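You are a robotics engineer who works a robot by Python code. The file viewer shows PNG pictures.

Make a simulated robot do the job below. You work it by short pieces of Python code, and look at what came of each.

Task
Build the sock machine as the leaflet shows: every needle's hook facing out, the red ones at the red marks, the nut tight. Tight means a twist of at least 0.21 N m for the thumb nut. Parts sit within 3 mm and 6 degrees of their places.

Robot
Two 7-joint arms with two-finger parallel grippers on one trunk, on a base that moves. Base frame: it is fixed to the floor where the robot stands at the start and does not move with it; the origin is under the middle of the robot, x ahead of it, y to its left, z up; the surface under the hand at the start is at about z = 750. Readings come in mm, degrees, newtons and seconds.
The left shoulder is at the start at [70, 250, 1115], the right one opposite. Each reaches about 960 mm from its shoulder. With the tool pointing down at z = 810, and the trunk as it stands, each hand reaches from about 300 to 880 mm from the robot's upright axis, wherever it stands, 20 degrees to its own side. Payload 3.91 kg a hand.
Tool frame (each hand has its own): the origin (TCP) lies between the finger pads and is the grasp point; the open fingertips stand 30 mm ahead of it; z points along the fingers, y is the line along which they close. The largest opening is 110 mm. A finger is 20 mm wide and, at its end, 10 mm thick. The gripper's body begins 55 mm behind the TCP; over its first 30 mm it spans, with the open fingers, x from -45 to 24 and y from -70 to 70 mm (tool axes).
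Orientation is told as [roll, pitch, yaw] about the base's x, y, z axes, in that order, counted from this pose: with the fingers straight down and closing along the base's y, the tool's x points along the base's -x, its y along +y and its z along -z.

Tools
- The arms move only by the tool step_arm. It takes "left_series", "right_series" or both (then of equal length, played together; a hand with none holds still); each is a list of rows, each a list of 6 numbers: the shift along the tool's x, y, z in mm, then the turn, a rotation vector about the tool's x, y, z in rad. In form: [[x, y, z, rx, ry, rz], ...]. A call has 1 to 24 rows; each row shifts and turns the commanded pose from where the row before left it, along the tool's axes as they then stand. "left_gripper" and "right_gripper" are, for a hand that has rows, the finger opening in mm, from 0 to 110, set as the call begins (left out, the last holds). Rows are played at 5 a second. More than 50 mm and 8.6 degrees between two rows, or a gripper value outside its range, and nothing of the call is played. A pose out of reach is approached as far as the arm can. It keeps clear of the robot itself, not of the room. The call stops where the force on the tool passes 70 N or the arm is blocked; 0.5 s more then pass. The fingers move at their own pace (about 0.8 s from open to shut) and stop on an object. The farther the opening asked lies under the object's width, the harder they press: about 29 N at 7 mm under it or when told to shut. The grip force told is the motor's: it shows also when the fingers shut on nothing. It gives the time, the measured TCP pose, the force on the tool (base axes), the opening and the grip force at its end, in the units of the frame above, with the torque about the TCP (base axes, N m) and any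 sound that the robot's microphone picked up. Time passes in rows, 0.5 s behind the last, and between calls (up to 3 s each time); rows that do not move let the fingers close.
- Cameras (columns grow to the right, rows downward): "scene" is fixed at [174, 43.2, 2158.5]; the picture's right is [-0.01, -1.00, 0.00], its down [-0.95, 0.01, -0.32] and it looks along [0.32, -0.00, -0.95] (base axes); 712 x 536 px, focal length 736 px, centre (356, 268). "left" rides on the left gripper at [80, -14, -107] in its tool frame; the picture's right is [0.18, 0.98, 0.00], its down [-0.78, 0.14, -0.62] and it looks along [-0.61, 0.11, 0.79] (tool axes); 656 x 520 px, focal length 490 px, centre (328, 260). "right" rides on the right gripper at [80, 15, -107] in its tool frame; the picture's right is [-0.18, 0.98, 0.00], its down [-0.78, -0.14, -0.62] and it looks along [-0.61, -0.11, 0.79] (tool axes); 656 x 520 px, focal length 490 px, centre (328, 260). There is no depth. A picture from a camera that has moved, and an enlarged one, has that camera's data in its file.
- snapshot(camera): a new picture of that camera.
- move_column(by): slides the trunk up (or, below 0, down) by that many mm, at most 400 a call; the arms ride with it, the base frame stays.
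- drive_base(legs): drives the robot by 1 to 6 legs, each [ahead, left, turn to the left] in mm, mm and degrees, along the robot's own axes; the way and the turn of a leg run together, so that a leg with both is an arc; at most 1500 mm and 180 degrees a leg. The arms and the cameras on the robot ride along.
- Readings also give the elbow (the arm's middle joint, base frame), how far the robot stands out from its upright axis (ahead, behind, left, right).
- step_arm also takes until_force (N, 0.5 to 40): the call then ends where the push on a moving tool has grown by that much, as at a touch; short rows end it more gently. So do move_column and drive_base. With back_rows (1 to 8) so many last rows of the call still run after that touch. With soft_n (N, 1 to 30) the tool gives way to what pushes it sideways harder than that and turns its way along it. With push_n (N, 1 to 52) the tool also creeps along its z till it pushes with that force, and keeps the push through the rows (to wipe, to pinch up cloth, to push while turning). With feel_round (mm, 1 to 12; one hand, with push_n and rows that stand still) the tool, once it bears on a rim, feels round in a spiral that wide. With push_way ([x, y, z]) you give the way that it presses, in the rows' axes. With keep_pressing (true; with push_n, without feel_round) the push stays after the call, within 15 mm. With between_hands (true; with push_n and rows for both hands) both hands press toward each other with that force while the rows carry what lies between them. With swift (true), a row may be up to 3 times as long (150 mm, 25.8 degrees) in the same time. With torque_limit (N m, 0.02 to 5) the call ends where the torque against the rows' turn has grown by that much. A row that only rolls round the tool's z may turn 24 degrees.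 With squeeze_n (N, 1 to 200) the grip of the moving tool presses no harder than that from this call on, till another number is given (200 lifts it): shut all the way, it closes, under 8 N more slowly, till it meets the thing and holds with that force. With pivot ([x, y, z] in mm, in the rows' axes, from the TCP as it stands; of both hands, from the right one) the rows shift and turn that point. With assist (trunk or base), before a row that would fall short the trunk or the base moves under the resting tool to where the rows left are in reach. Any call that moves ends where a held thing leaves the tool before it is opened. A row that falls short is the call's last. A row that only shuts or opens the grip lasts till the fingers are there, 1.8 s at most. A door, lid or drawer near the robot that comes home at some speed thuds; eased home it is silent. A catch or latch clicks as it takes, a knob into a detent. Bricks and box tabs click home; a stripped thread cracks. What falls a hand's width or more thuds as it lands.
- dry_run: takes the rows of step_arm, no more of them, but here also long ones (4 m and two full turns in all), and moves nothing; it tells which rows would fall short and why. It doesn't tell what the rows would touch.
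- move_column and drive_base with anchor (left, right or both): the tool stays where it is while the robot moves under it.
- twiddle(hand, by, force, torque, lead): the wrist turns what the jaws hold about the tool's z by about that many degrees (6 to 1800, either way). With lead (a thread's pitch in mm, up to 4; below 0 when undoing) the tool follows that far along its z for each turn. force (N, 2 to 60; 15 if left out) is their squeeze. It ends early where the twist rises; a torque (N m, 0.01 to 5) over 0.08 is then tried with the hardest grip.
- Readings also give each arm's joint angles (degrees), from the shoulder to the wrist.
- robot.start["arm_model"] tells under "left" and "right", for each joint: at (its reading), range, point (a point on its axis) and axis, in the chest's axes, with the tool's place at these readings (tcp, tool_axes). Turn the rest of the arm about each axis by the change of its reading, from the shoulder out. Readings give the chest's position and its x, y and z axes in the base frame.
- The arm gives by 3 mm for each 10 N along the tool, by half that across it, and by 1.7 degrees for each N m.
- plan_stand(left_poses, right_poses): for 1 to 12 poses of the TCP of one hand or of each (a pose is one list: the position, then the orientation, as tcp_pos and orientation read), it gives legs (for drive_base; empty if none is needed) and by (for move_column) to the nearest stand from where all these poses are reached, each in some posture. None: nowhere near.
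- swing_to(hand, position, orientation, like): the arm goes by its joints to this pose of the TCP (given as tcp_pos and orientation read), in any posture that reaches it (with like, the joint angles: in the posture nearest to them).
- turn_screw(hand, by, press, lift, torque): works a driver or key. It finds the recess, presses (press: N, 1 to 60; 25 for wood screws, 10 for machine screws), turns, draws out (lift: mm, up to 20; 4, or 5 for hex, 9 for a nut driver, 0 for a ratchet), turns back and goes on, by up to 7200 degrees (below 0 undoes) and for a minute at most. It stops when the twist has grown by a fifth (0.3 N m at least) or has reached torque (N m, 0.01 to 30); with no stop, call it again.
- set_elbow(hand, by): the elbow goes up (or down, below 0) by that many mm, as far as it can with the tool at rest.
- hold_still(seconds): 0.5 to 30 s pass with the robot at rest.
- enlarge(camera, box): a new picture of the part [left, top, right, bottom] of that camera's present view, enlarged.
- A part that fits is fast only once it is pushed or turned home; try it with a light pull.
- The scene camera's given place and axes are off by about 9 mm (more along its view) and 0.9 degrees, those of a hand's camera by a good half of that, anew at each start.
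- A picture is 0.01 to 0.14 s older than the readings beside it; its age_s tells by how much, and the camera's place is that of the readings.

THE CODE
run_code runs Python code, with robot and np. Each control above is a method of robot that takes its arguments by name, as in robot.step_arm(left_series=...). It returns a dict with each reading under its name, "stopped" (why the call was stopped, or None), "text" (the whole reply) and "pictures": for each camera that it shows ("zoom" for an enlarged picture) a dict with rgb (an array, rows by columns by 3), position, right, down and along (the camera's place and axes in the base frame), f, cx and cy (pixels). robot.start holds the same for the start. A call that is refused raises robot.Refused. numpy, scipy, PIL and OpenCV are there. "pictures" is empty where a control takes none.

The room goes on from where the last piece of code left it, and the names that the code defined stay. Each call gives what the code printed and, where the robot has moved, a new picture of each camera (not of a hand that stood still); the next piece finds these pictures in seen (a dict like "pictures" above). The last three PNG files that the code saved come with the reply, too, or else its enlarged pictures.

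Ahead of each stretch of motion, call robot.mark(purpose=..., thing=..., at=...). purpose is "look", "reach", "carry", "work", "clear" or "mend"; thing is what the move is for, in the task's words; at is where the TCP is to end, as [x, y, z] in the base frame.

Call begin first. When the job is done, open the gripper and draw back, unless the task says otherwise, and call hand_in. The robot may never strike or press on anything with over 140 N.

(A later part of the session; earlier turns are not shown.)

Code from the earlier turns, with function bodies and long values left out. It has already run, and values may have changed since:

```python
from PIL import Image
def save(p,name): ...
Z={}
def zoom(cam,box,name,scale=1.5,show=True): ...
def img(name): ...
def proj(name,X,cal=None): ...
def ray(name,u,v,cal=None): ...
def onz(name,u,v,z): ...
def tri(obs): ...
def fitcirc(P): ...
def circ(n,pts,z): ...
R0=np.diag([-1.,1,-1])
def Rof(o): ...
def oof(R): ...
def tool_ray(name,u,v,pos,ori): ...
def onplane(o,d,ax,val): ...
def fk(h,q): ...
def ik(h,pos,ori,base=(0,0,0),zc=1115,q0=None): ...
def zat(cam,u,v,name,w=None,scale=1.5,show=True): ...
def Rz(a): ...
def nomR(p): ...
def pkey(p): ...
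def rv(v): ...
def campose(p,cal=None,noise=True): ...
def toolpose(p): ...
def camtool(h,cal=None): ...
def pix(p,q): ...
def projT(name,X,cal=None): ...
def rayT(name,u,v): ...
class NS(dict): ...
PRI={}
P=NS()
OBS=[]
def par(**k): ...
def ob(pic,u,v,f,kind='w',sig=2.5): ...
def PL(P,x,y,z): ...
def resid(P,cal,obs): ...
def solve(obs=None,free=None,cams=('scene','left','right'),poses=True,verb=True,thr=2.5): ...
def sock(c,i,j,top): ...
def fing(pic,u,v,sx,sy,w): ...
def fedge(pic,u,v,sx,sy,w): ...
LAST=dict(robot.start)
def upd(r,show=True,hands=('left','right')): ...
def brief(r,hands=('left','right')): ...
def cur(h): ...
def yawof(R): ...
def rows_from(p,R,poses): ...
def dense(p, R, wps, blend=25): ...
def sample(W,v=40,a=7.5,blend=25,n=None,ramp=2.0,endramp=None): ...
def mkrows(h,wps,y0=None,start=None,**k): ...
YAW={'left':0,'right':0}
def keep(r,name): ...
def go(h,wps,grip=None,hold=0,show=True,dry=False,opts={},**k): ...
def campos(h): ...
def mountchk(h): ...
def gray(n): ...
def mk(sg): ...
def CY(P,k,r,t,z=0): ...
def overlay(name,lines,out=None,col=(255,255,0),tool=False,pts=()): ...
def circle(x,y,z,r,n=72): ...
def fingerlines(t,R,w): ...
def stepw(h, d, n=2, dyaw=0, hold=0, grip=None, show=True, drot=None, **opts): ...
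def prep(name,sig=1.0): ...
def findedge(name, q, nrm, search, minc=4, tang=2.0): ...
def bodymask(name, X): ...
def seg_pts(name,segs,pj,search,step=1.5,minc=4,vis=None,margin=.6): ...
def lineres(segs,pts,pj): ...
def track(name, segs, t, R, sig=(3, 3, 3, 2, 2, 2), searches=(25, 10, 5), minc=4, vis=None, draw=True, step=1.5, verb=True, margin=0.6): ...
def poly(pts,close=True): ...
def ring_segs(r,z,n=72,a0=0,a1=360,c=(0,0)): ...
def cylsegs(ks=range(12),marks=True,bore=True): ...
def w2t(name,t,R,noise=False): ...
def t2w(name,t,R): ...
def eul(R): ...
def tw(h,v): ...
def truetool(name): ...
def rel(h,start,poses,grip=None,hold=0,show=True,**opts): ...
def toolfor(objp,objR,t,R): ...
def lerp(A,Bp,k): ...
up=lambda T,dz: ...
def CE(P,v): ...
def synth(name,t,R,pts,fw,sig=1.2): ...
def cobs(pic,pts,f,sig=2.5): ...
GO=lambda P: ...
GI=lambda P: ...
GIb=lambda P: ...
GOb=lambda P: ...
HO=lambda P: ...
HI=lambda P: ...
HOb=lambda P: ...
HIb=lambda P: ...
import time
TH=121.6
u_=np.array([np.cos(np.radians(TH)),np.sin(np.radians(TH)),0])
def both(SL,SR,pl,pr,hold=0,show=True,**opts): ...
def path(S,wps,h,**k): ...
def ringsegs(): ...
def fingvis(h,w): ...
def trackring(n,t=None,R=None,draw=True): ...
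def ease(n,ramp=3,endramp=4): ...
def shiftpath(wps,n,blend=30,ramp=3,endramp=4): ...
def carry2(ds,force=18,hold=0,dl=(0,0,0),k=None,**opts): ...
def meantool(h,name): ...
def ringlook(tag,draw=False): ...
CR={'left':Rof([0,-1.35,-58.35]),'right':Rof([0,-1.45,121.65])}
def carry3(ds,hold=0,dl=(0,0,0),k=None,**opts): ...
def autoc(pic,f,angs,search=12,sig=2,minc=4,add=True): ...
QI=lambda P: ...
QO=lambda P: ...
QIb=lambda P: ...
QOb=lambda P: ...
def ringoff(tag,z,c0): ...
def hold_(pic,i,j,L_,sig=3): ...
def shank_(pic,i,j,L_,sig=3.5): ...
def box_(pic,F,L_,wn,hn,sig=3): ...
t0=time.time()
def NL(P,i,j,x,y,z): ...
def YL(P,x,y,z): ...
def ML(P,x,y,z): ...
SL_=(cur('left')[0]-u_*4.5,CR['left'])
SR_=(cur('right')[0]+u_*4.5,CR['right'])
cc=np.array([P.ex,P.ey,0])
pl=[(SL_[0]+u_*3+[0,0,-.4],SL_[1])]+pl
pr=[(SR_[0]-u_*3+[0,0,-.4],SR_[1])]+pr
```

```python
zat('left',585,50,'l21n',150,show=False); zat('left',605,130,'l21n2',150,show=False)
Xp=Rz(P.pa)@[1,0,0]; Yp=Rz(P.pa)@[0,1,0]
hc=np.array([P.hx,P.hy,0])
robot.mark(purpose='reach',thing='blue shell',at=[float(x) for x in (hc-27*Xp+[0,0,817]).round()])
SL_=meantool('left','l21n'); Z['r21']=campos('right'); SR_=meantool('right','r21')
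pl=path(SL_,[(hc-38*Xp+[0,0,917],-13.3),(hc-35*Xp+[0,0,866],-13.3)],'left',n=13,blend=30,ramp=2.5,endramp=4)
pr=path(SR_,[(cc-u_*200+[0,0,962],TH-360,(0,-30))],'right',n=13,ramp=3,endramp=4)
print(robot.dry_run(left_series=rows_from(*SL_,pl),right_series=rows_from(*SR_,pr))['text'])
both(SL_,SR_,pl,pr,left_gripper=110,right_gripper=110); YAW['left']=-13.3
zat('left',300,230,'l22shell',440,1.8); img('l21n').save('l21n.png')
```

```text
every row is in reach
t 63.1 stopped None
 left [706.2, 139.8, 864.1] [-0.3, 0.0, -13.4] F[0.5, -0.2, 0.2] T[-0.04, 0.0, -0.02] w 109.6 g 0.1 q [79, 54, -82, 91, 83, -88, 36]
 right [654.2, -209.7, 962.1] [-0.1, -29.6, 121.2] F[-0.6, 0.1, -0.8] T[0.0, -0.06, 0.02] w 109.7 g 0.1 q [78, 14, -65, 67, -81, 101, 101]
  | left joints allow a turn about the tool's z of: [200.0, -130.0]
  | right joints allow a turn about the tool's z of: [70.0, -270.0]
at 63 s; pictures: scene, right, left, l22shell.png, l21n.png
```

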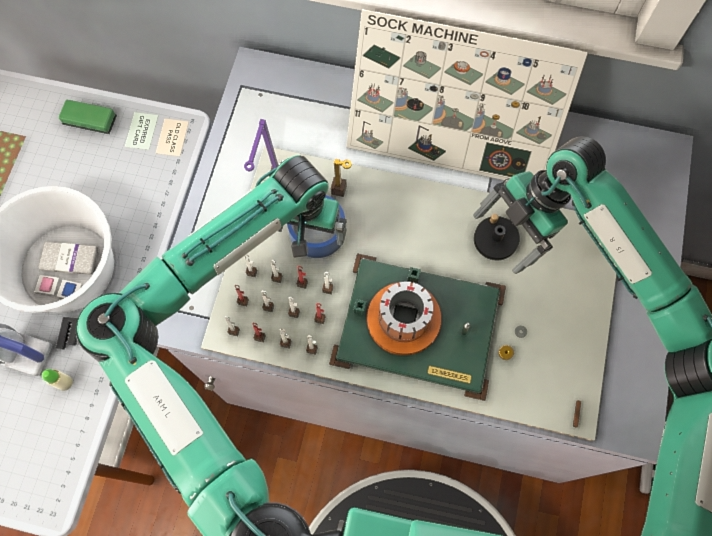

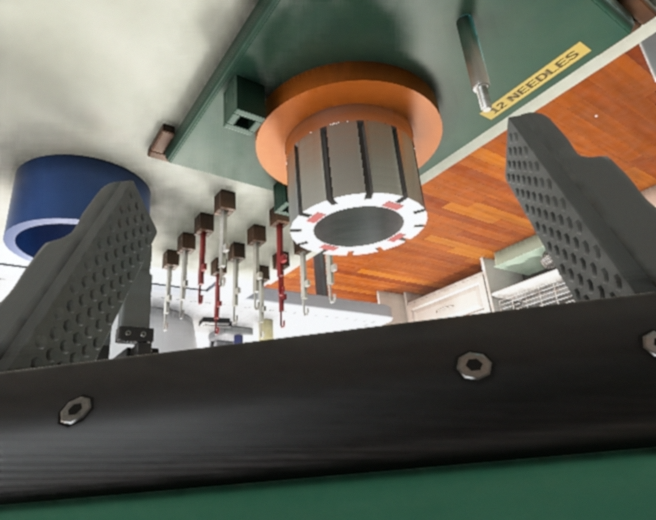

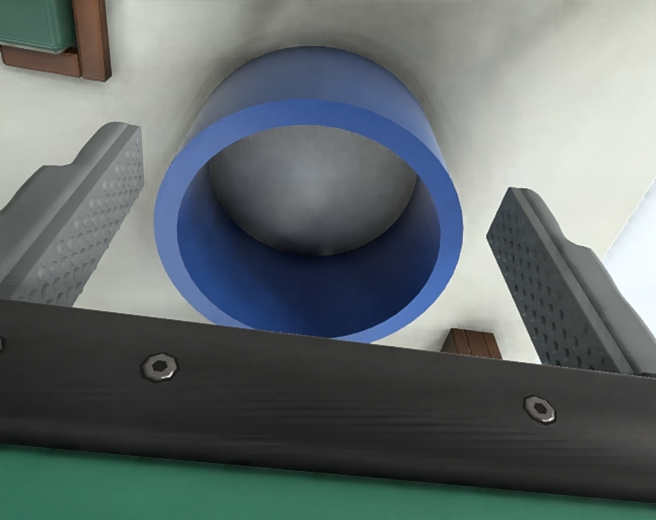

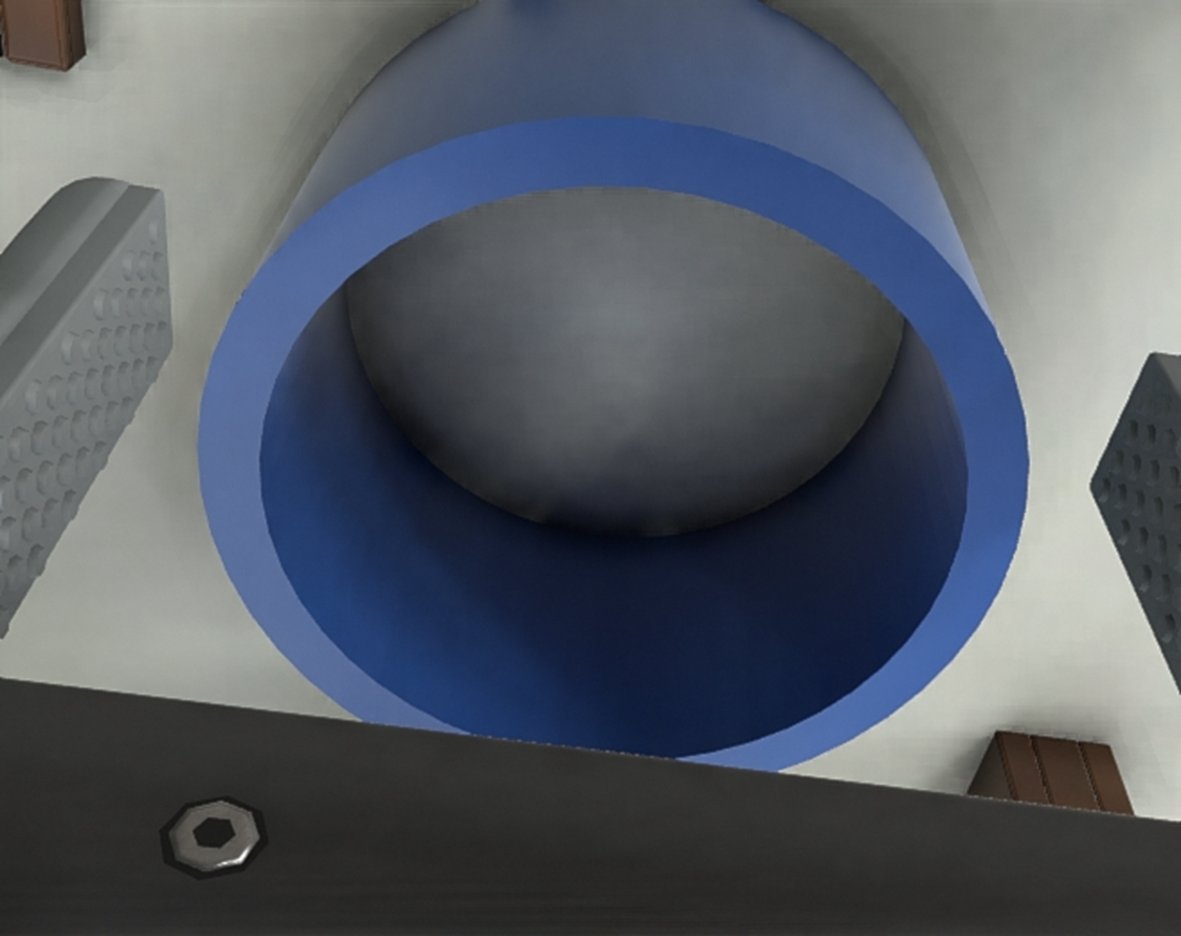

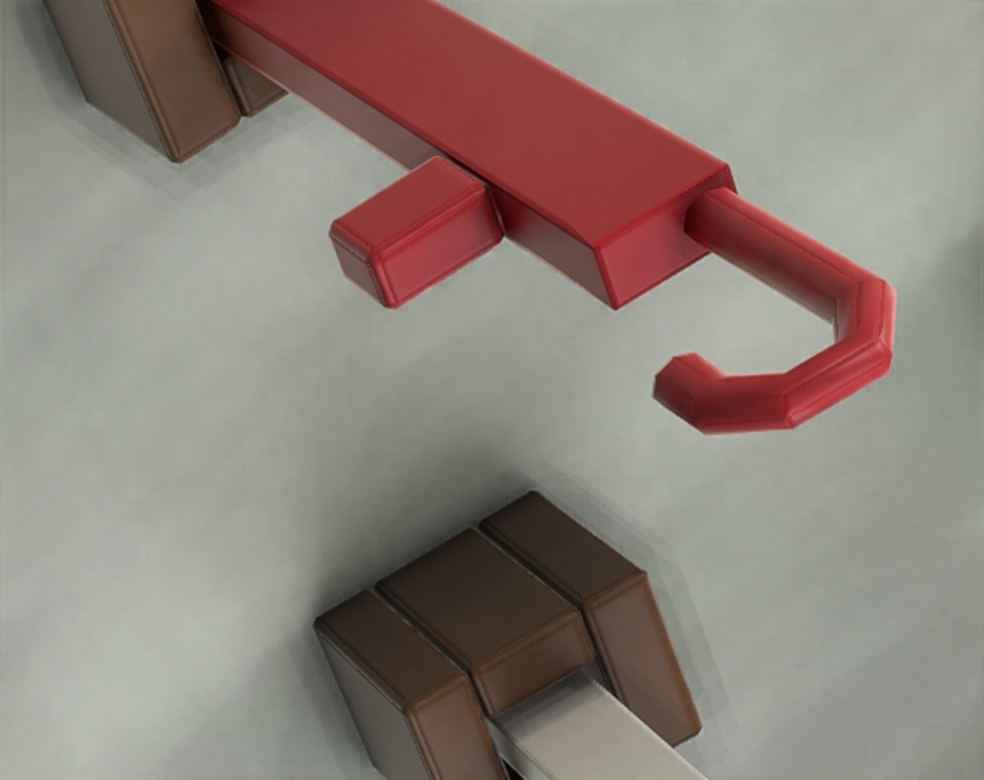

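```python
def shellsegs(): return ring_segs(P.ho,0,96)+ring_segs(P.hi,0,96)+ring_segs(P.ho,-P.hh,96)+ring_segs(P.hi,-P.hh,96)
def trackshell(n,t,R,w=110,draw=True,bottom=True,searches=(25,10,5),sig=(3,3,3,.7,.7,.01)):
    h=Z[n]['cam']; fv=fingvis(h,w); o,_=camtool(h); oo=R.T@(o-t)
    def vis(Xo,X):
        if Xo[2]<-1:
            if not bottom: return False
            r=np.hypot(*Xo[:2])
            if r>53:
                if np.dot((oo-Xo)[:2],Xo[:2])<200: return False
            else:
                k=-Xo[2]/(oo[2]-Xo[2])
                if np.hypot(*(Xo+k*(oo-Xo))[:2])>P.hi-1.5: return False
        return fv(Xo,X)
    return track(n,shellsegs(),t,R,sig=sig,searches=searches,vis=vis,draw=draw,minc=2,margin=0,step=5)
t,R=trackshell('l22shell',*w2t('l22shell',[P.hx,P.hy,P.zb+P.hh],Rz(-13.3)),draw=False); print(t,eul(R@R0),t2w('l22shell',t,R)[0]); TS=(t,R)
zat('right',245,262,'r22n',180,1.7); zat('right',358,215,'r22cyl',180,1.5,show=False); zat('scene',405,315,'s22cyl',100,1.5,show=False)
t,R=track('r22cyl',cylsegs(),*w2t('r22cyl',[P.ex,P.ey,P.pz+P.ch],Rz(P.ea)),sig=(3,3,3,.2,.2,2),searches=(20,10,5,3)); print(t2w('r22cyl',t,R)[0],eul(t2w('r22cyl',t,R)[1])); T22=(t,R)
```

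```text
l22shell edge pts 199 inl 193 med 0.56 dx [-0.33 -0.72 -0.45 -0.    0.16 -0.  ]
[-34.68  -0.48  42.55] [-0.33  0.19 -0.15] [739.49 130.76 822.85]
r22cyl edge pts 354 inl 348 med 0.34 dx [-0.21 -1.47  0.9   0.02 -0.07  0.06]
[551.79 -37.94 864.42] [  0.04   0.06 -13.02]
at 63 s; pictures: r22n.png, r22cyl.png
```

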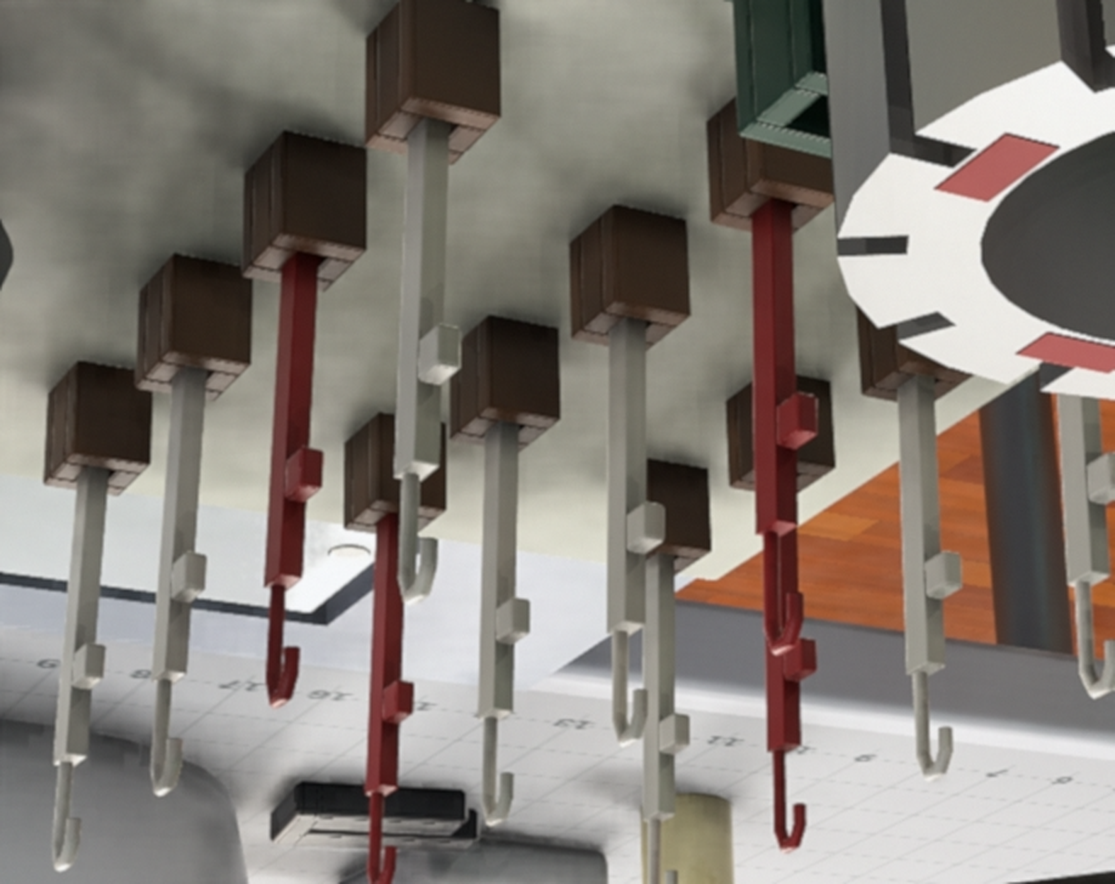

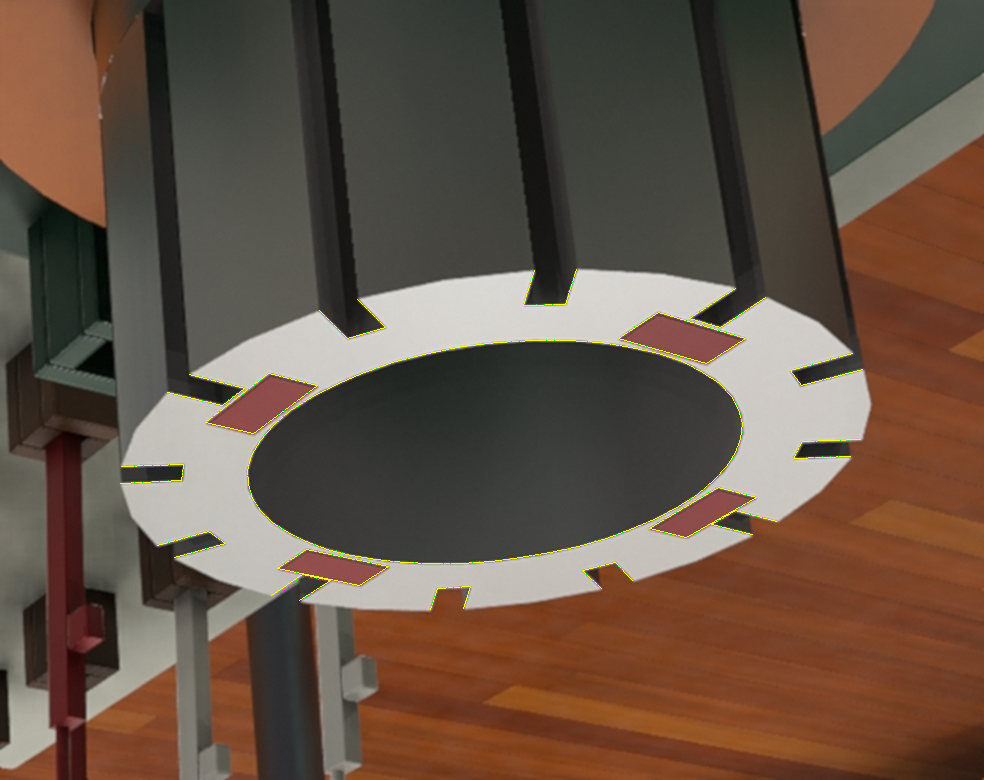

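```python
a,B=meantool('left','l22shell'); t,R=TS
sc=a+B@t; sc[2]=a[2]-t[2]
pl=path((a,B),[(sc-32*Xp+[0,0,-6],-13.3),(sc-26*Xp+[0,0,-8],-13.3)],'left',n=8,blend=10,ramp=2,endramp=4)
rel('left',(a,B),pl)
zat('left',300,230,'l23shell',560,1.5,show=False); t,R=trackshell('l23shell',[-26,0,-8],R0,draw=False); print(t,eul(R@R0))
assert abs(t[1])<2 and -29<t[0]<-23
upd(robot.step_arm(left_series=[[0]*6]*3,left_gripper=0,squeeze_n=20),hands=('left',))
zat('left',300,230,'l24shell',560,1.5,show=False); t,R=trackshell('l24shell',t,R,w=108); print(t,eul(R@R0)); TS=(t,R)
```

```text
t 65.2 stopped None
 left [714.3, 138.0, 814.1] [-0.1, 0.1, -13.0] F[0.2, 0.9, -0.1] T[-0.01, -0.02, 0.01] w 109.6 g 0.0 q [74, 51, -83, 88, 80, -84, 35]
  | left joints allow a turn about the tool's z of: [200.0, -140.0]
l23shell edge pts 156 inl 149 med 0.49 dx [ 0.47 -0.88  0.44  0.03  0.07  0.  ]
[-25.53  -0.88  -7.56] [0.03 0.07 0.  ]
t 66.6 stopped None
 left [714.5, 138.2, 814.9] [-0.1, -0.2, -12.9] F[-0.2, 0.4, -0.7] T[-0.01, -0.03, 0.07] w 107.8 g 17.7 q [74, 52, -83, 88, 80, -84, 36]
  | left_mean force: [0.36, -0.08, -0.1]
  | right_mean force: [-0.05, 0.02, 0.12]
  | left joints allow a turn about the tool's z of: [200.0, -140.0]
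l24shell edge pts 151 inl 143 med 0.51 dx [ 0.13  0.83 -0.25  0.02  0.35  0.  ]
[-25.4   -0.05  -7.81] [0.05 0.42 0.  ]
at 67 s; pictures: scene, left, l24shell.png
```

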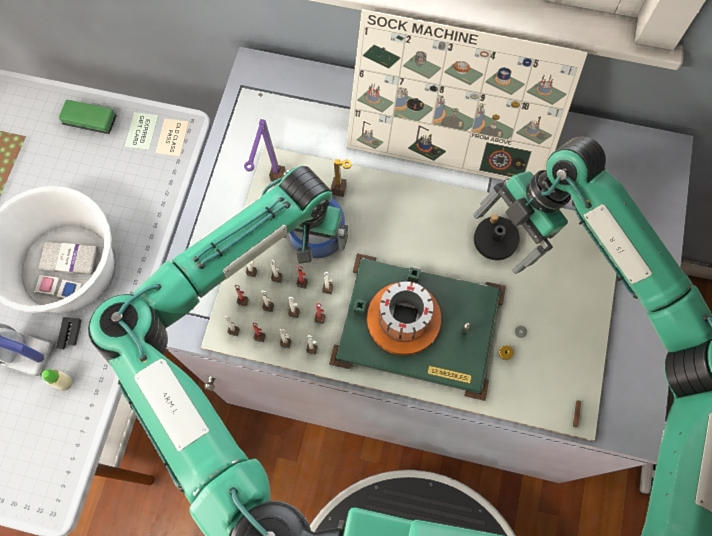

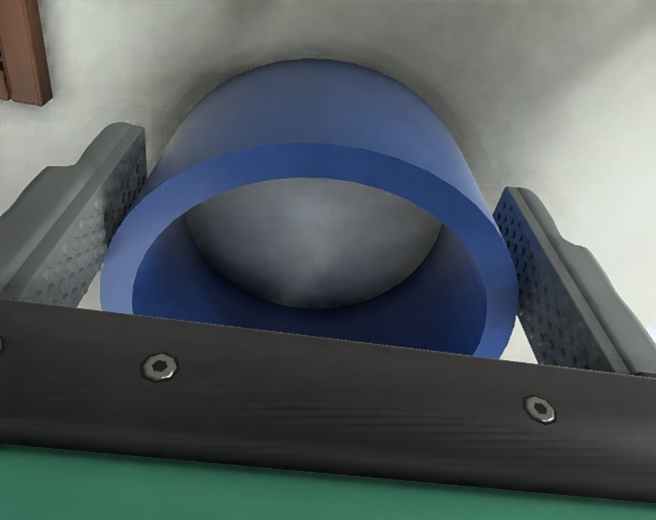

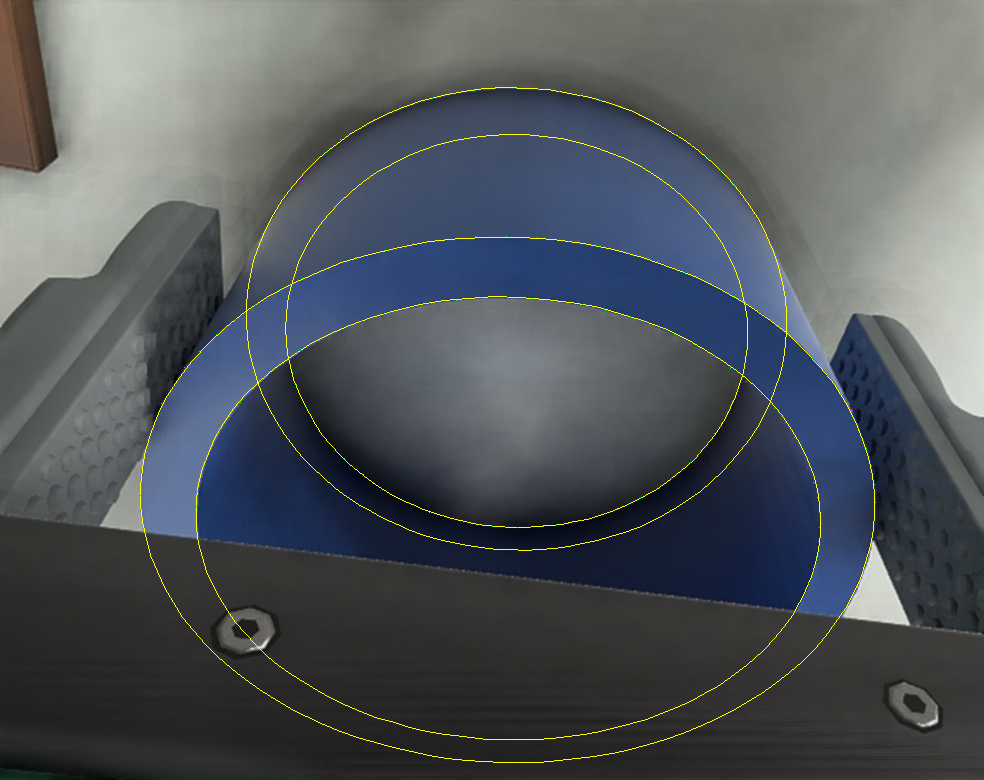

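```python
robot.mark(purpose='carry',thing='blue shell',at=[525,-33,848])
S=meantool('left','l24shell'); S=(S[0],Rof([-.1,0,-13.0]))
rel('left',S,path(S,[(S[0]+[0,-4,35],-13.0)],'left',n=4,ramp=2,endramp=1))
zat('left',300,230,'l25shell',560,1.5,show=False); t,R=trackshell('l25shell',*TS,w=108,draw=False); print(t,eul(R@R0))
assert np.linalg.norm(t-TS[0])<1.2 and LAST['left_gripper_width']>107
TS=(t,R); S=meantool('left','l25shell')
G=toolfor([P.ex,P.ey,P.pz+P.ch+9+P.hh],Rz(-13.3),*TS); o=oof(G[1]); print(G[0],o)
rel('left',S,path(S,[([690,40,936],o[2],o[:2]),(G[0]+[0,0,8],o[2],o[:2]),(G[0],o[2],o[:2])],'left',v=24,blend=[50,8],ramp=2,endramp=5))
zat('left',300,230,'l26shell',560,1.5,show=False); t,R=trackshell('l26shell',*TS,w=108); print(t,eul(R@R0),t2w('l26shell',t,R)[0]); TS=(t,R)
zat('right',358,225,'r26',240,1.7); zat('scene',405,305,'s26',100,1.6)
```

```text
t 68.0 stopped None
 left [713.4, 133.4, 850.0] [-0.1, -0.2, -12.9] F[-0.7, -0.5, -2.1] T[0.02, 0.02, 0.0] w 107.8 g 16.9 q [78, 52, -83, 90, 82, -87, 36]
  | left joints allow a turn about the tool's z of: [200.0, -130.0]
l25shell edge pts 156 inl 154 med 0.32 dx [ 0.01  0.01 -0.06 -0.   -0.08 -0.  ]
[-25.39  -0.04  -7.87] [0.04 0.34 0.  ]
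[526.2  -33.36 925.38] [  0.04  -0.34 -13.3 ]
t 72.3 stopped None
 left [524.5, -32.5, 925.0] [0.6, -0.5, -13.3] F[0.7, 0.0, -2.2] T[-0.01, 0.06, 0.01] w 107.8 g 17.5 q [83, 41, -81, 119, 86, -96, 76]
  | left joints allow a turn about the tool's z of: [240.0, -90.0]
l26shell edge pts 157 inl 155 med 0.58 dx [ 0.01 -0.   -0.09  0.01  0.03  0.  ]
[-25.38  -0.05  -7.96] [0.06 0.37 0.  ] [550.93 -39.45 933.58]
at 72 s; pictures: scene, left, l26shell.png, r26.png, s26.png
```

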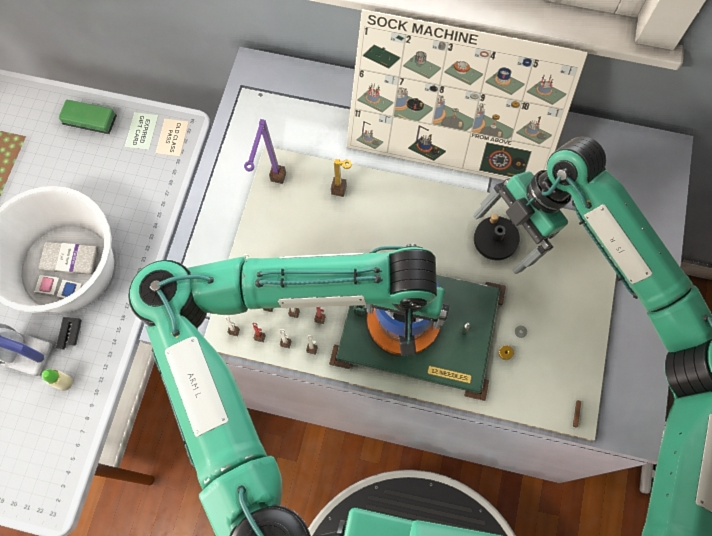

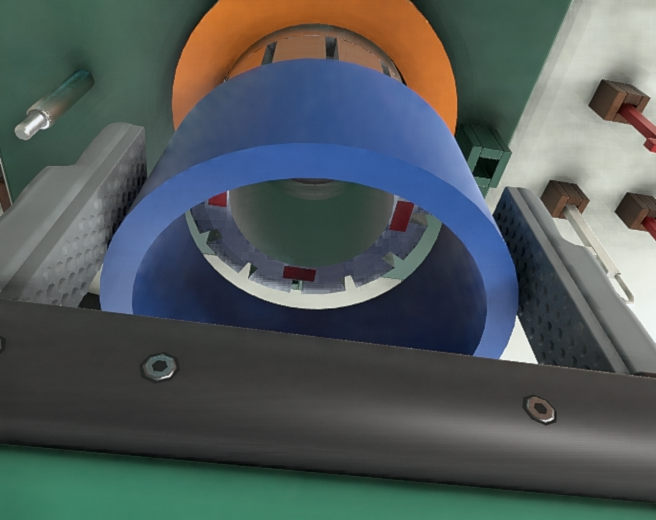

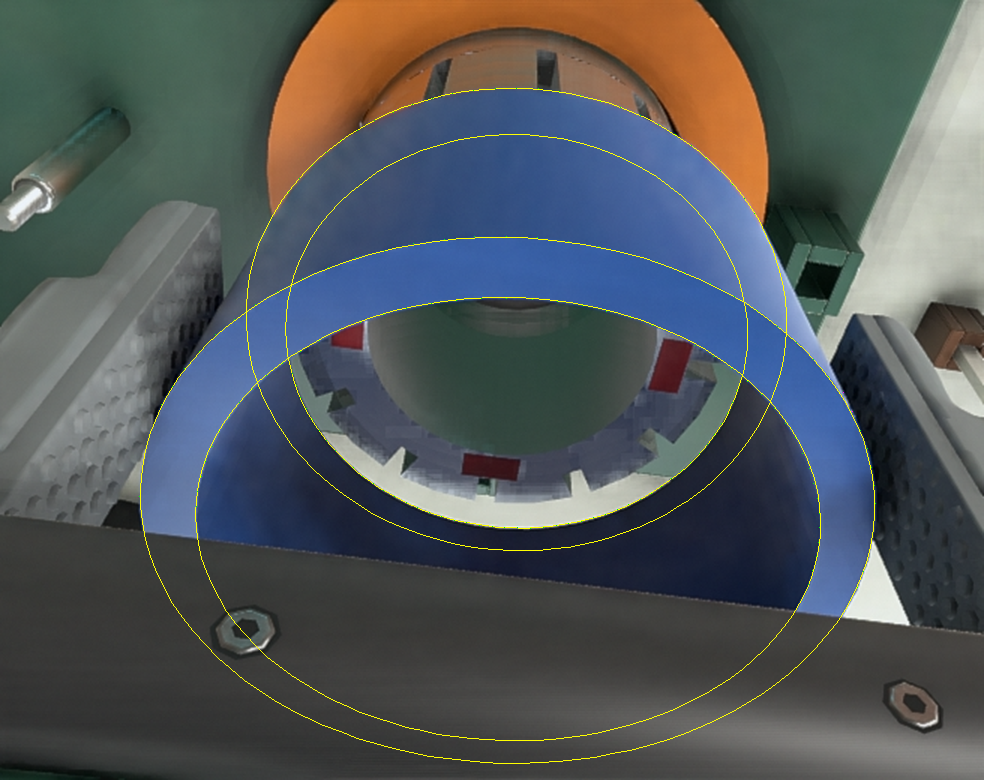

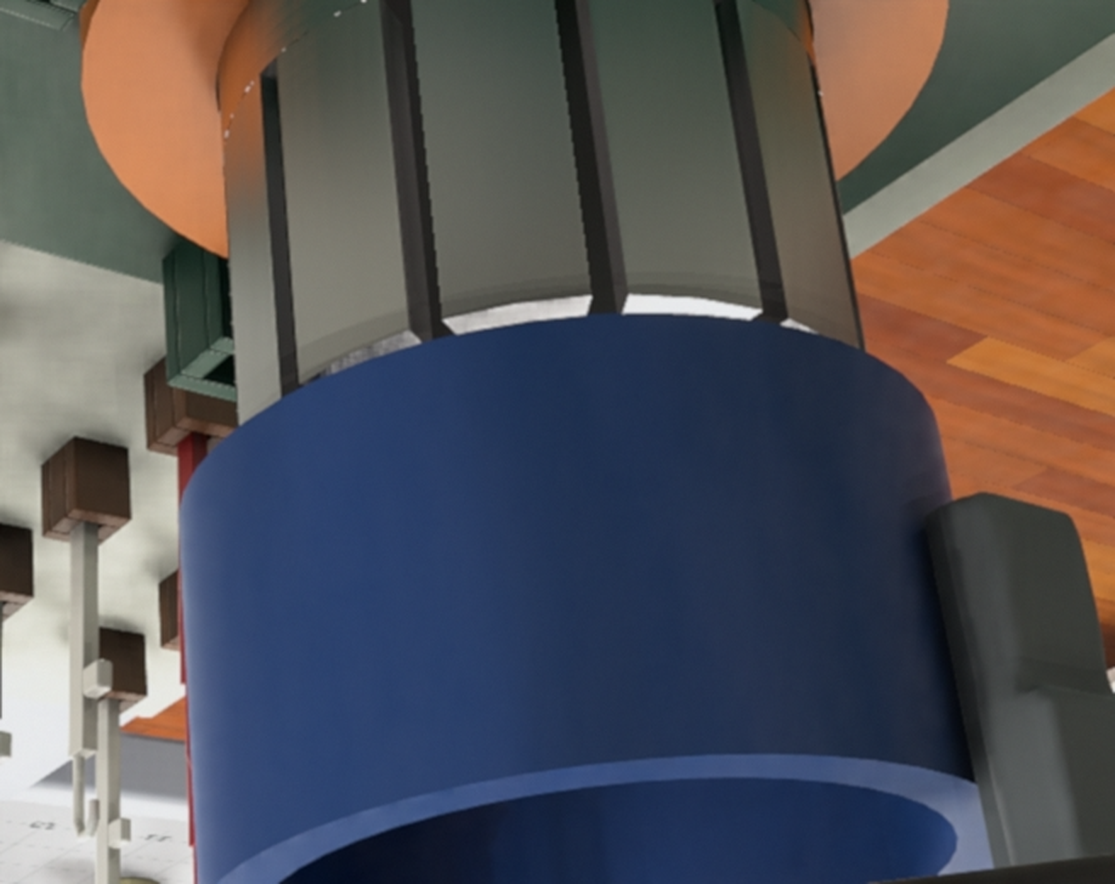

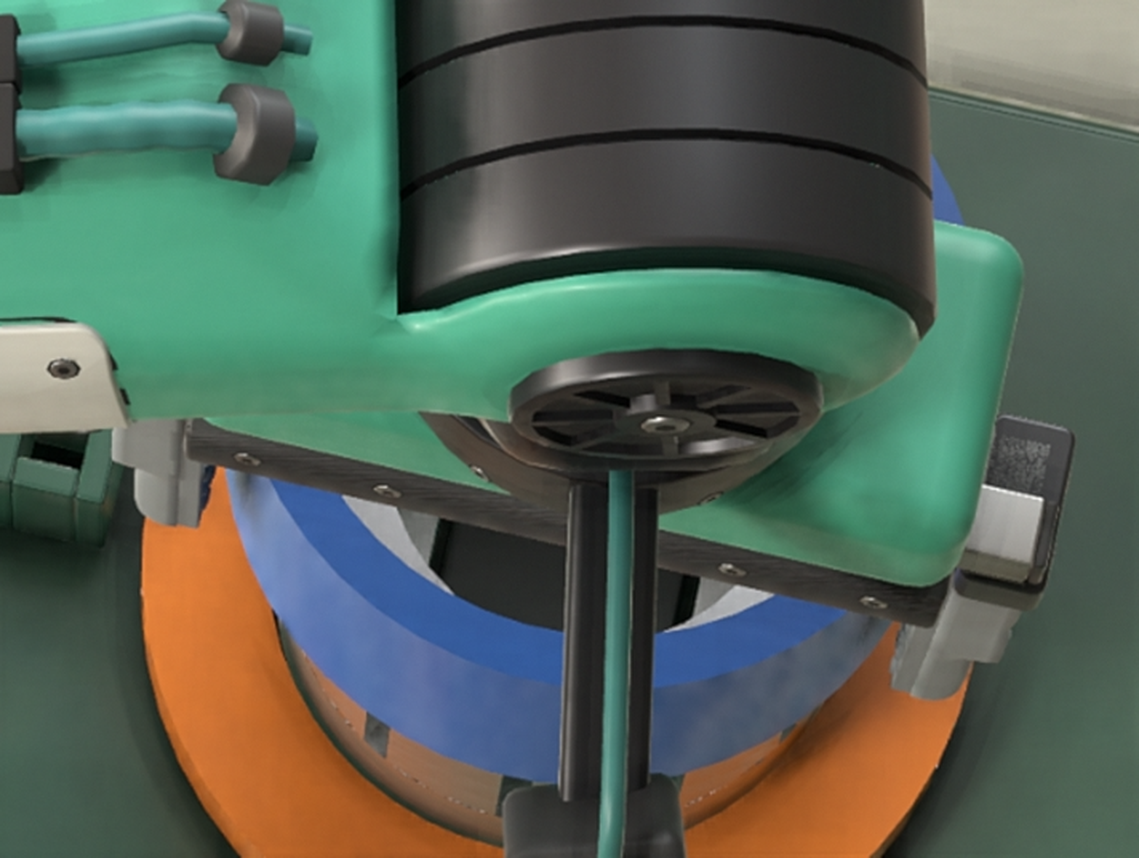

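```python
zat('left',312,235,'l26c',290,1.5,show=False)
def thru(n,TS):
    o,_=camtool(Z[n]['cam']); t,R=TS; oo=R.T@(o-t)
    def vis(Xo,X):
        x=R.T@(X-t)
        for zz in(0,-P.hh):
            if x[2]<zz:
                k=(zz-x[2])/(oo[2]-x[2])
                if np.hypot(*(x+k*(oo-x))[:2])>P.hi-1: return False
        return True
    return vis
tc,Rc=track('l26c',cylsegs(),*w2t('l26c',[P.ex,P.ey,P.pz+P.ch],Rz(P.ea)),sig=(3,3,1,.1,.1,1),searches=(20,10,5,3),vis=thru('l26c',TS),minc=2)
t,R=TS; bot=t+R@[0,0,-P.hh]; print('shell bottom in cylinder frame',Rc.T@(bot-tc),'tilt',eul(Rc.T@R))
# right camera: true pose from the cylinder seen earlier from the same place
synth('r22cyl',*T22,[Rz(a)@[40,0,0] for a in range(0,360,60)],CE,sig=1)
print(Z['r22cyl']['position'],Z['r26']['position'])
t2,R2=trackshell('r26',*w2t('r26',[551.8,-38,933],np.eye(3)),draw=False,sig=(3,3,3,.5,.5,.01)); tcr,Rcr=T22
print('right cam:',Rz(13)@Rz(P.ea)@Rcr.T@(t2+R2@[0,0,-P.hh]-tcr),eul(Rcr.T@R2))
```

```text
l26c edge pts 178 inl 169 med 0.58 dx [-0.34 -0.86 -0.86 -0.08  0.04 -0.14]
shell bottom in cylinder frame [-0.27  1.26  8.32] tilt [ 0.47  0.03 -0.44]
[ 706.7 -320.6 1014.6] [ 706.6 -320.9 1014.6]
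r26 edge pts 100 inl 96 med 0.28 dx [ 2.75 -0.44 -2.64  0.64 -0.9  -0.  ]
right cam: [ 2.7  -1.01 10.23] [ 1.   -0.04 12.7 ]
at 72 s; pictures: l26c.png
```

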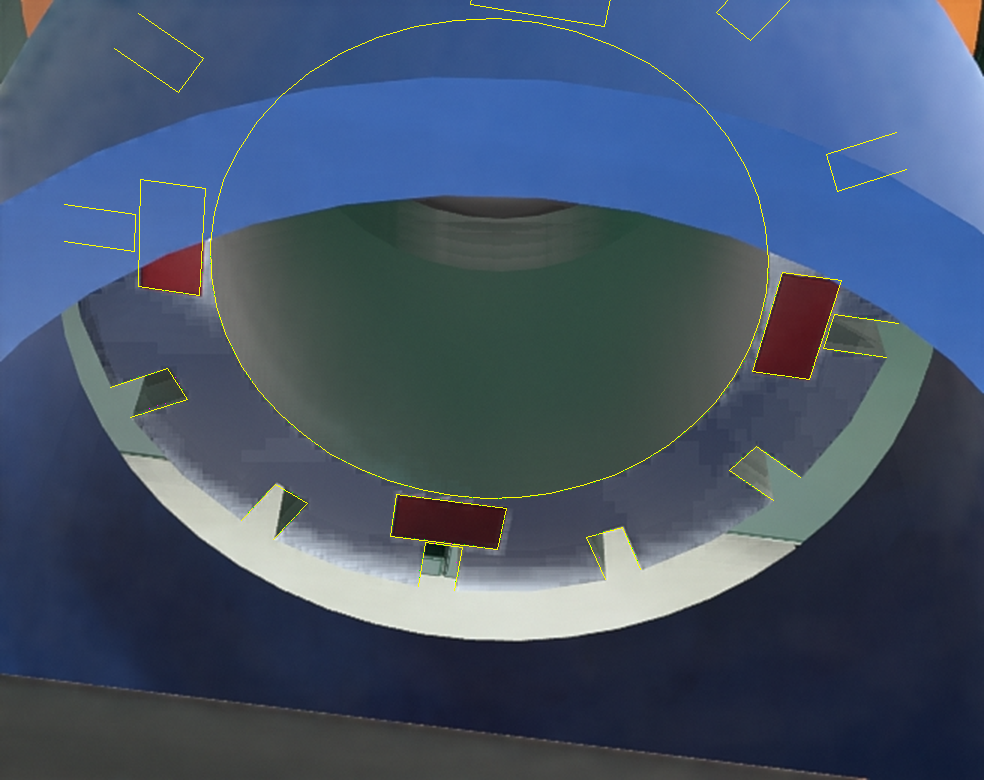

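```python
def inframe(tc,Rc): return -Rc.T@tc,Rc.T
S=inframe(tc,Rc)
G=toolfor([0,0,P.hh],Rz(eul(Rc.T@R)[2]),t,R)
poses=[lerp(S,up(G,6.5),.7),up(G,5),up(G,2.5),up(G,0),up(G,-3)]+[up(G,z) for z in np.r_[np.arange(-8,-64,-5),-66,-68,-70,-72]]
rel('left',S,poses,until_force=7)
zat('left',312,235,'l27c',440,1.5,show=False); t,R=trackshell('l27c',*TS,w=108,draw=False,bottom=False); print(t,eul(R@R0),t2w('l27c',t,R)[0])
img('l27c').save('l27c.png')
```

```text
t 77.2 stopped stopped in row 21 (left hand): the force on the tool changed by as much as was asked; the commanded pose now lies on the row's line, as far along as the tool got
 left [525.9, -34.6, 847.6] [0.2, -0.5, -13.2] F[-1.8, 2.7, 0.0] T[0.06, 0.04, 0.05] w 107.7 g 17.2 q [76, 41, -86, 117, 78, -90, 75]
  | left joints allow a turn about the tool's z of: [240.0, -100.0]
  | stopped in row 21 (left hand): the force on the tool changed by as much as was asked; the commanded pose now lies on the row's line, as far along as the tool got
l27c edge pts 68 inl 60 med 0.61 dx [-0.    0.02 -0.9  -0.43 -0.64  0.  ]
[-25.38  -0.03  -8.86] [-0.38 -0.27 -0.  ] [551.47 -39.61 858.49]
at 77 s; pictures: scene, left, l27c.png
```

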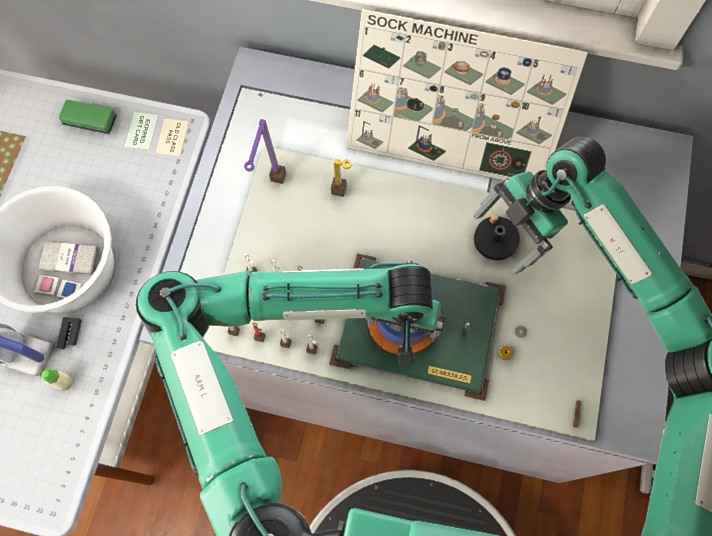

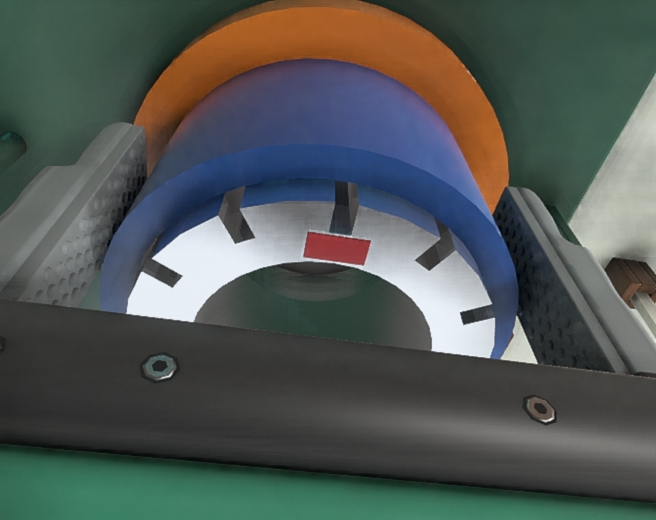

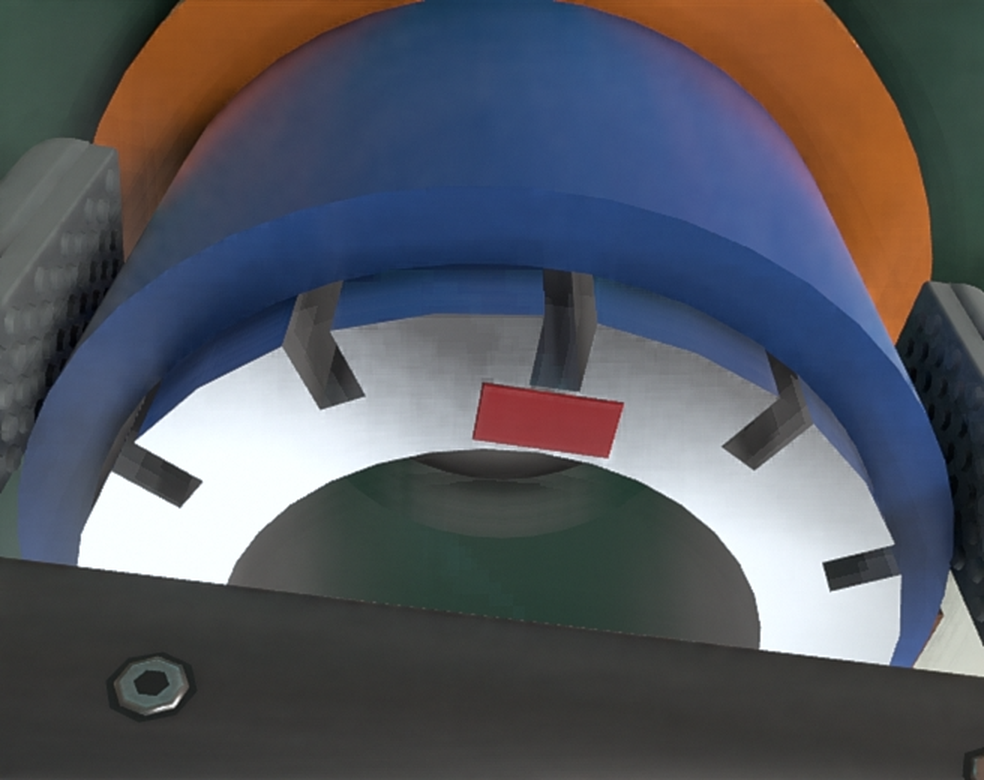

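```python
for u,v in [(417,141),(375,135),(335,152),(312,195),(296,245),(281,297),(212,302),(180,370),(157,445),(120,515),(80,610),(38,705)]:
    print((u,v),[ (onplane(*rayT('l9ring',u,v),0,x)*[1,-1,1]-[0,19.9,0]).round(1).tolist() for x in(9.8,7)])
print('side view of the left finger from the right camera')
synth_done=True
# refine with the side view of the needles
hold_('r22n',2,0,[('frb',398,0),('nrb',498,8),('nrt',501,116),('frt',402,112),('flt',366,148)][1:],3)
hold_('r22n',2,1,[('frb',284,131),('nrb',365,148),('nrt',367,250),('flt',243,275),('flb',245,176)],3)
hold_('r22n',1,1,[('frb',616,205),('nrb',685,220),('nrt',691,314),('flt',572,338),('flb',570,240)],3)
hold_('r22n',2,3,[('frb',77,362),('nrt',149,465),('flt',44,484),('flb',48,396)],3)
for ij in('11','23','22','12'): par(**{'nly'+ij:(0,1),'nlx'+ij:(0,.5)})
par(nT=(101,5))
for (i,j),(u,v) in {(2,0):(414,602),(2,1):(279,707),(1,1):(628,743),(2,3):(62,869),(2,2):(164,795),(1,2):(495,826),(1,0):(783,654),(0,2):(790,850)}.items(): ob('r22n',u,v,lambda P,i=i,j=j:NL(P,i,j,1.0,0,P.nT),sig=4)
shank_('r22n',2,0,[('fl',393,475),('nr',440,467)]); shank_('r22n',2,1,[('fl',264,585),('nr',301,578)]); shank_('r22n',1,0,[('fl',756,531),('nr',798,526)])
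shank_('l21n',1,0,[('nr',596,248),('nl',728,163),('fr',616,310),('net',373,257),('fet',391,309),('neb',328,227),('nrb',437,156),('nrt',487,184),('frt',505,237)],4)
hold_('l21n',2,0,[('nrt',408,711),('nlt',647,572),('flt',703,733),('nrb',312,622),('nlb',533,490)],4); hold_('l21n',1,0,[('frt',176,164),('frb',86,103)],4)
autoc('l22shell',HO,range(-90,270,30),8); autoc('l22shell',HI,range(30,330,30),8); autoc('l22shell',HIb,range(-70,60,25),8)
OBS[:]=[o for o in OBS if not(o[0]=='l22shell' and o[2]>700)]
solve(); Image.new('RGB',(8,8)).save('x.png')
```

```text
(417, 141) [[9.8, 4.3, 30.5], [7.0, 4.7, 36.3]]
(375, 135) [[9.8, 7.7, 30.3], [7.0, 8.3, 36.1]]
(335, 152) [[9.8, 10.3, 26.1], [7.0, 11.0, 31.7]]
(312, 195) [[9.8, 10.8, 18.4], [7.0, 11.5, 23.6]]
(296, 245) [[9.8, 10.6, 10.4], [7.0, 11.4, 15.4]]
(281, 297) [[9.8, 10.3, 2.9], [7.0, 11.1, 7.6]]
(212, 302) [[9.8, 14.6, 0.9], [7.0, 15.6, 5.4]]
(180, 370) [[9.8, 14.8, -7.8], [7.0, 15.7, -3.7]]
(157, 445) [[9.8, 14.3, -16.2], [7.0, 15.2, -12.4]]
(120, 515) [[9.8, 14.7, -23.4], [7.0, 15.6, -19.9]]
(80, 610) [[9.8, 14.7, -31.9], [7.0, 15.6, -28.8]]
(38, 705) [[9.8, 14.8, -39.3], [7.0, 15.7, -36.5]]
side view of the left finger from the right camera
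rms 0.52 n 569
scene [ 3.73 -0.05  9.84  0.44 -0.71 -0.34] +- [1.83 1.94 1.28 0.08 0.08 0.05]
left [ 0.26  2.58  6.21 -0.06  0.05  0.11] +- [0.21 0.37 0.5  0.08 0.08 0.06]
right [ 3.8   3.32  9.71 -0.36 -0.3  -0.08] +- [0.21 0.35 0.47 0.06 0.06 0.05]
px 550.59(0.21); py -38.89(0.19); pz 780.62(0.61); pa -13.27(0.06); sa 86.99(0.10); so 10.17(0.02); sh 27.73(0.13); bt 19.73(0.10); bw 21.90(0.06); bh 12.63(0.35); bc 9.83(0.25); pp 115.94(0.17); ph 65.05(0.27); fd 0.87(0.12); fe 29.95(0.47); fw 9.82(0.07); zb 762.95(0.61); nx 487.96(0.55); ny -233.06(0.61); nh 8.75(1.79); wx 530.44(0.35); wy -265.00(0.39); cx 711.24(0.28); cy -92.26(0.23); ca -13.44(0.10); ch 84.65(0.30); cr 47.59(0.29); ci 31.79(0.11); cm 36.10(0.08); sw 2.43(0.04); sr 40.16(0.08); sro 47.95(0.09); sd 53.97(0.45); psh 50.75(0.22); ex 550.90(0.20); ey -39.23(0.20); ea -12.95(0.07); gx 677.79(0.33); gy -364.52(0.34); gh 15.59(0.25); go_ 69.94(0.13); gi 48.68(0.11); hx 739.60(0.38); hy 131.47(0.33); hh 59.45(0.31); ho 56.84(0.14); hi 48.69(0.12); kx 721.93(0.50); ky -228.08(0.35); kh 14.88(0.96); kr 45.11(0.20); kH 49.28(0.99); kR 10.74(0.15); n0x 494.66(0.33); n0y 137.48(0.31); npx 61.90(0.11); npy 51.96(0.08); na -13.26(0.07); hX 8.98(0.05); hY 7.39(0.05); hZ 19.56(0.19); nw 3.51(0.07); nt 1.89(0.08); nH 77.52(0.28); nb1 64.30(0.31); nb0 57.89(0.37); nbx 10.19(0.10); nbt 1.65(0.09); yx 832.72(0.60); yy 89.66(0.43); yH 127.95(1.51); yw 4.85(0.18); ye 20.27(0.56); yz -1.81(0.87); mx 862.50(0.66); my 216.29(0.56); mH 238.00(7.07); me 87.47(0.86); mz -0.59(1.37); uw 13.29(0.17); uh 28.99(0.80); nlx -0.12(0.24); mlx -1.92(0.87); mly 0.09(0.51); ylx -0.29(0.55); yly -0.08(0.26); nly21 2.27(0.15); nlx21 0.15(0.25); nly10 2.18(0.16); nlx10 0.13(0.25); nly13 2.23(0.30); nlx13 0.08(0.31); nly02 2.04(0.27); nlx02 0.13(0.30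); nly20 2.33(0.23); nlx20 0.11(0.28); nly11 1.67(0.51); nlx11 -0.11(0.46); nly23 1.73(0.48); nlx23 -0.13(0.48); nly22 1.60(0.46); nlx22 -0.17(0.47); nly12 1.54(0.52); nlx12 -0.22(0.47); nT 98.70(0.33)
  off ('r22n', 402, 112) [ 10.38 -14.31]
at 77 s; pictures: x.png
```

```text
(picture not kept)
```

```python
OBS[:]=[o for o in OBS if o[:3]!=('r22n',402,112)]
robot.mark(purpose='clear',thing='blue shell',at=[515,-25,915])
S=meantool('left','l27c')
pl=[S]+path(S,[(S[0]-9*Xp+[0,0,8],-13.3),(S[0]-9*Xp+[0,8,66],-25)],'left',n=6,blend=5,ramp=2,endramp=1)
rel('left',S,pl,grip=110,squeeze_n=200)
NA=P.na; HOOK=NA-90
def pickpose(i,j,opt,z):
    return NL(P,i,j,4,0,0)+[0,0,z],(HOOK if opt=='A' else HOOK+180)
p,y=pickpose(1,0,'A',91); robot.mark(purpose='reach',thing='red needle',at=[float(x) for x in p.round()])
S=cur('left'); rel('left',S,path(S,[(p+[0,0,68],y),(p+[0,0,46],y)],'left',v=30,a=8.2,blend=15,ramp=1.5,endramp=4),grip=16)
zat('left',325,190,'lh',330,1.8)
```

```text
t 79.2 stopped None
 left [516.9, -24.7, 913.1] [-0.4, -0.1, -25.2] F[-0.9, 0.6, 0.0] T[0.0, 0.02, -0.01] w 110.0 g 0.0 q [81, 42, -82, 120, 86, -95, 64]
  | left joints allow a turn about the tool's z of: [230.0, -110.0]
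t 82.0 stopped None
 left [556.2, 120.6, 900.1] [-0.1, 0.1, -103.3] F[-0.2, 0.2, -0.7] T[-0.02, 0.02, -0.03] w 15.4 g 0.0 q [82, 63, -84, 121, 86, -91, -34]
  | left joints allow a turn about the tool's z of: [130.0, -200.0]
at 82 s; pictures: scene, left, lh.png
```

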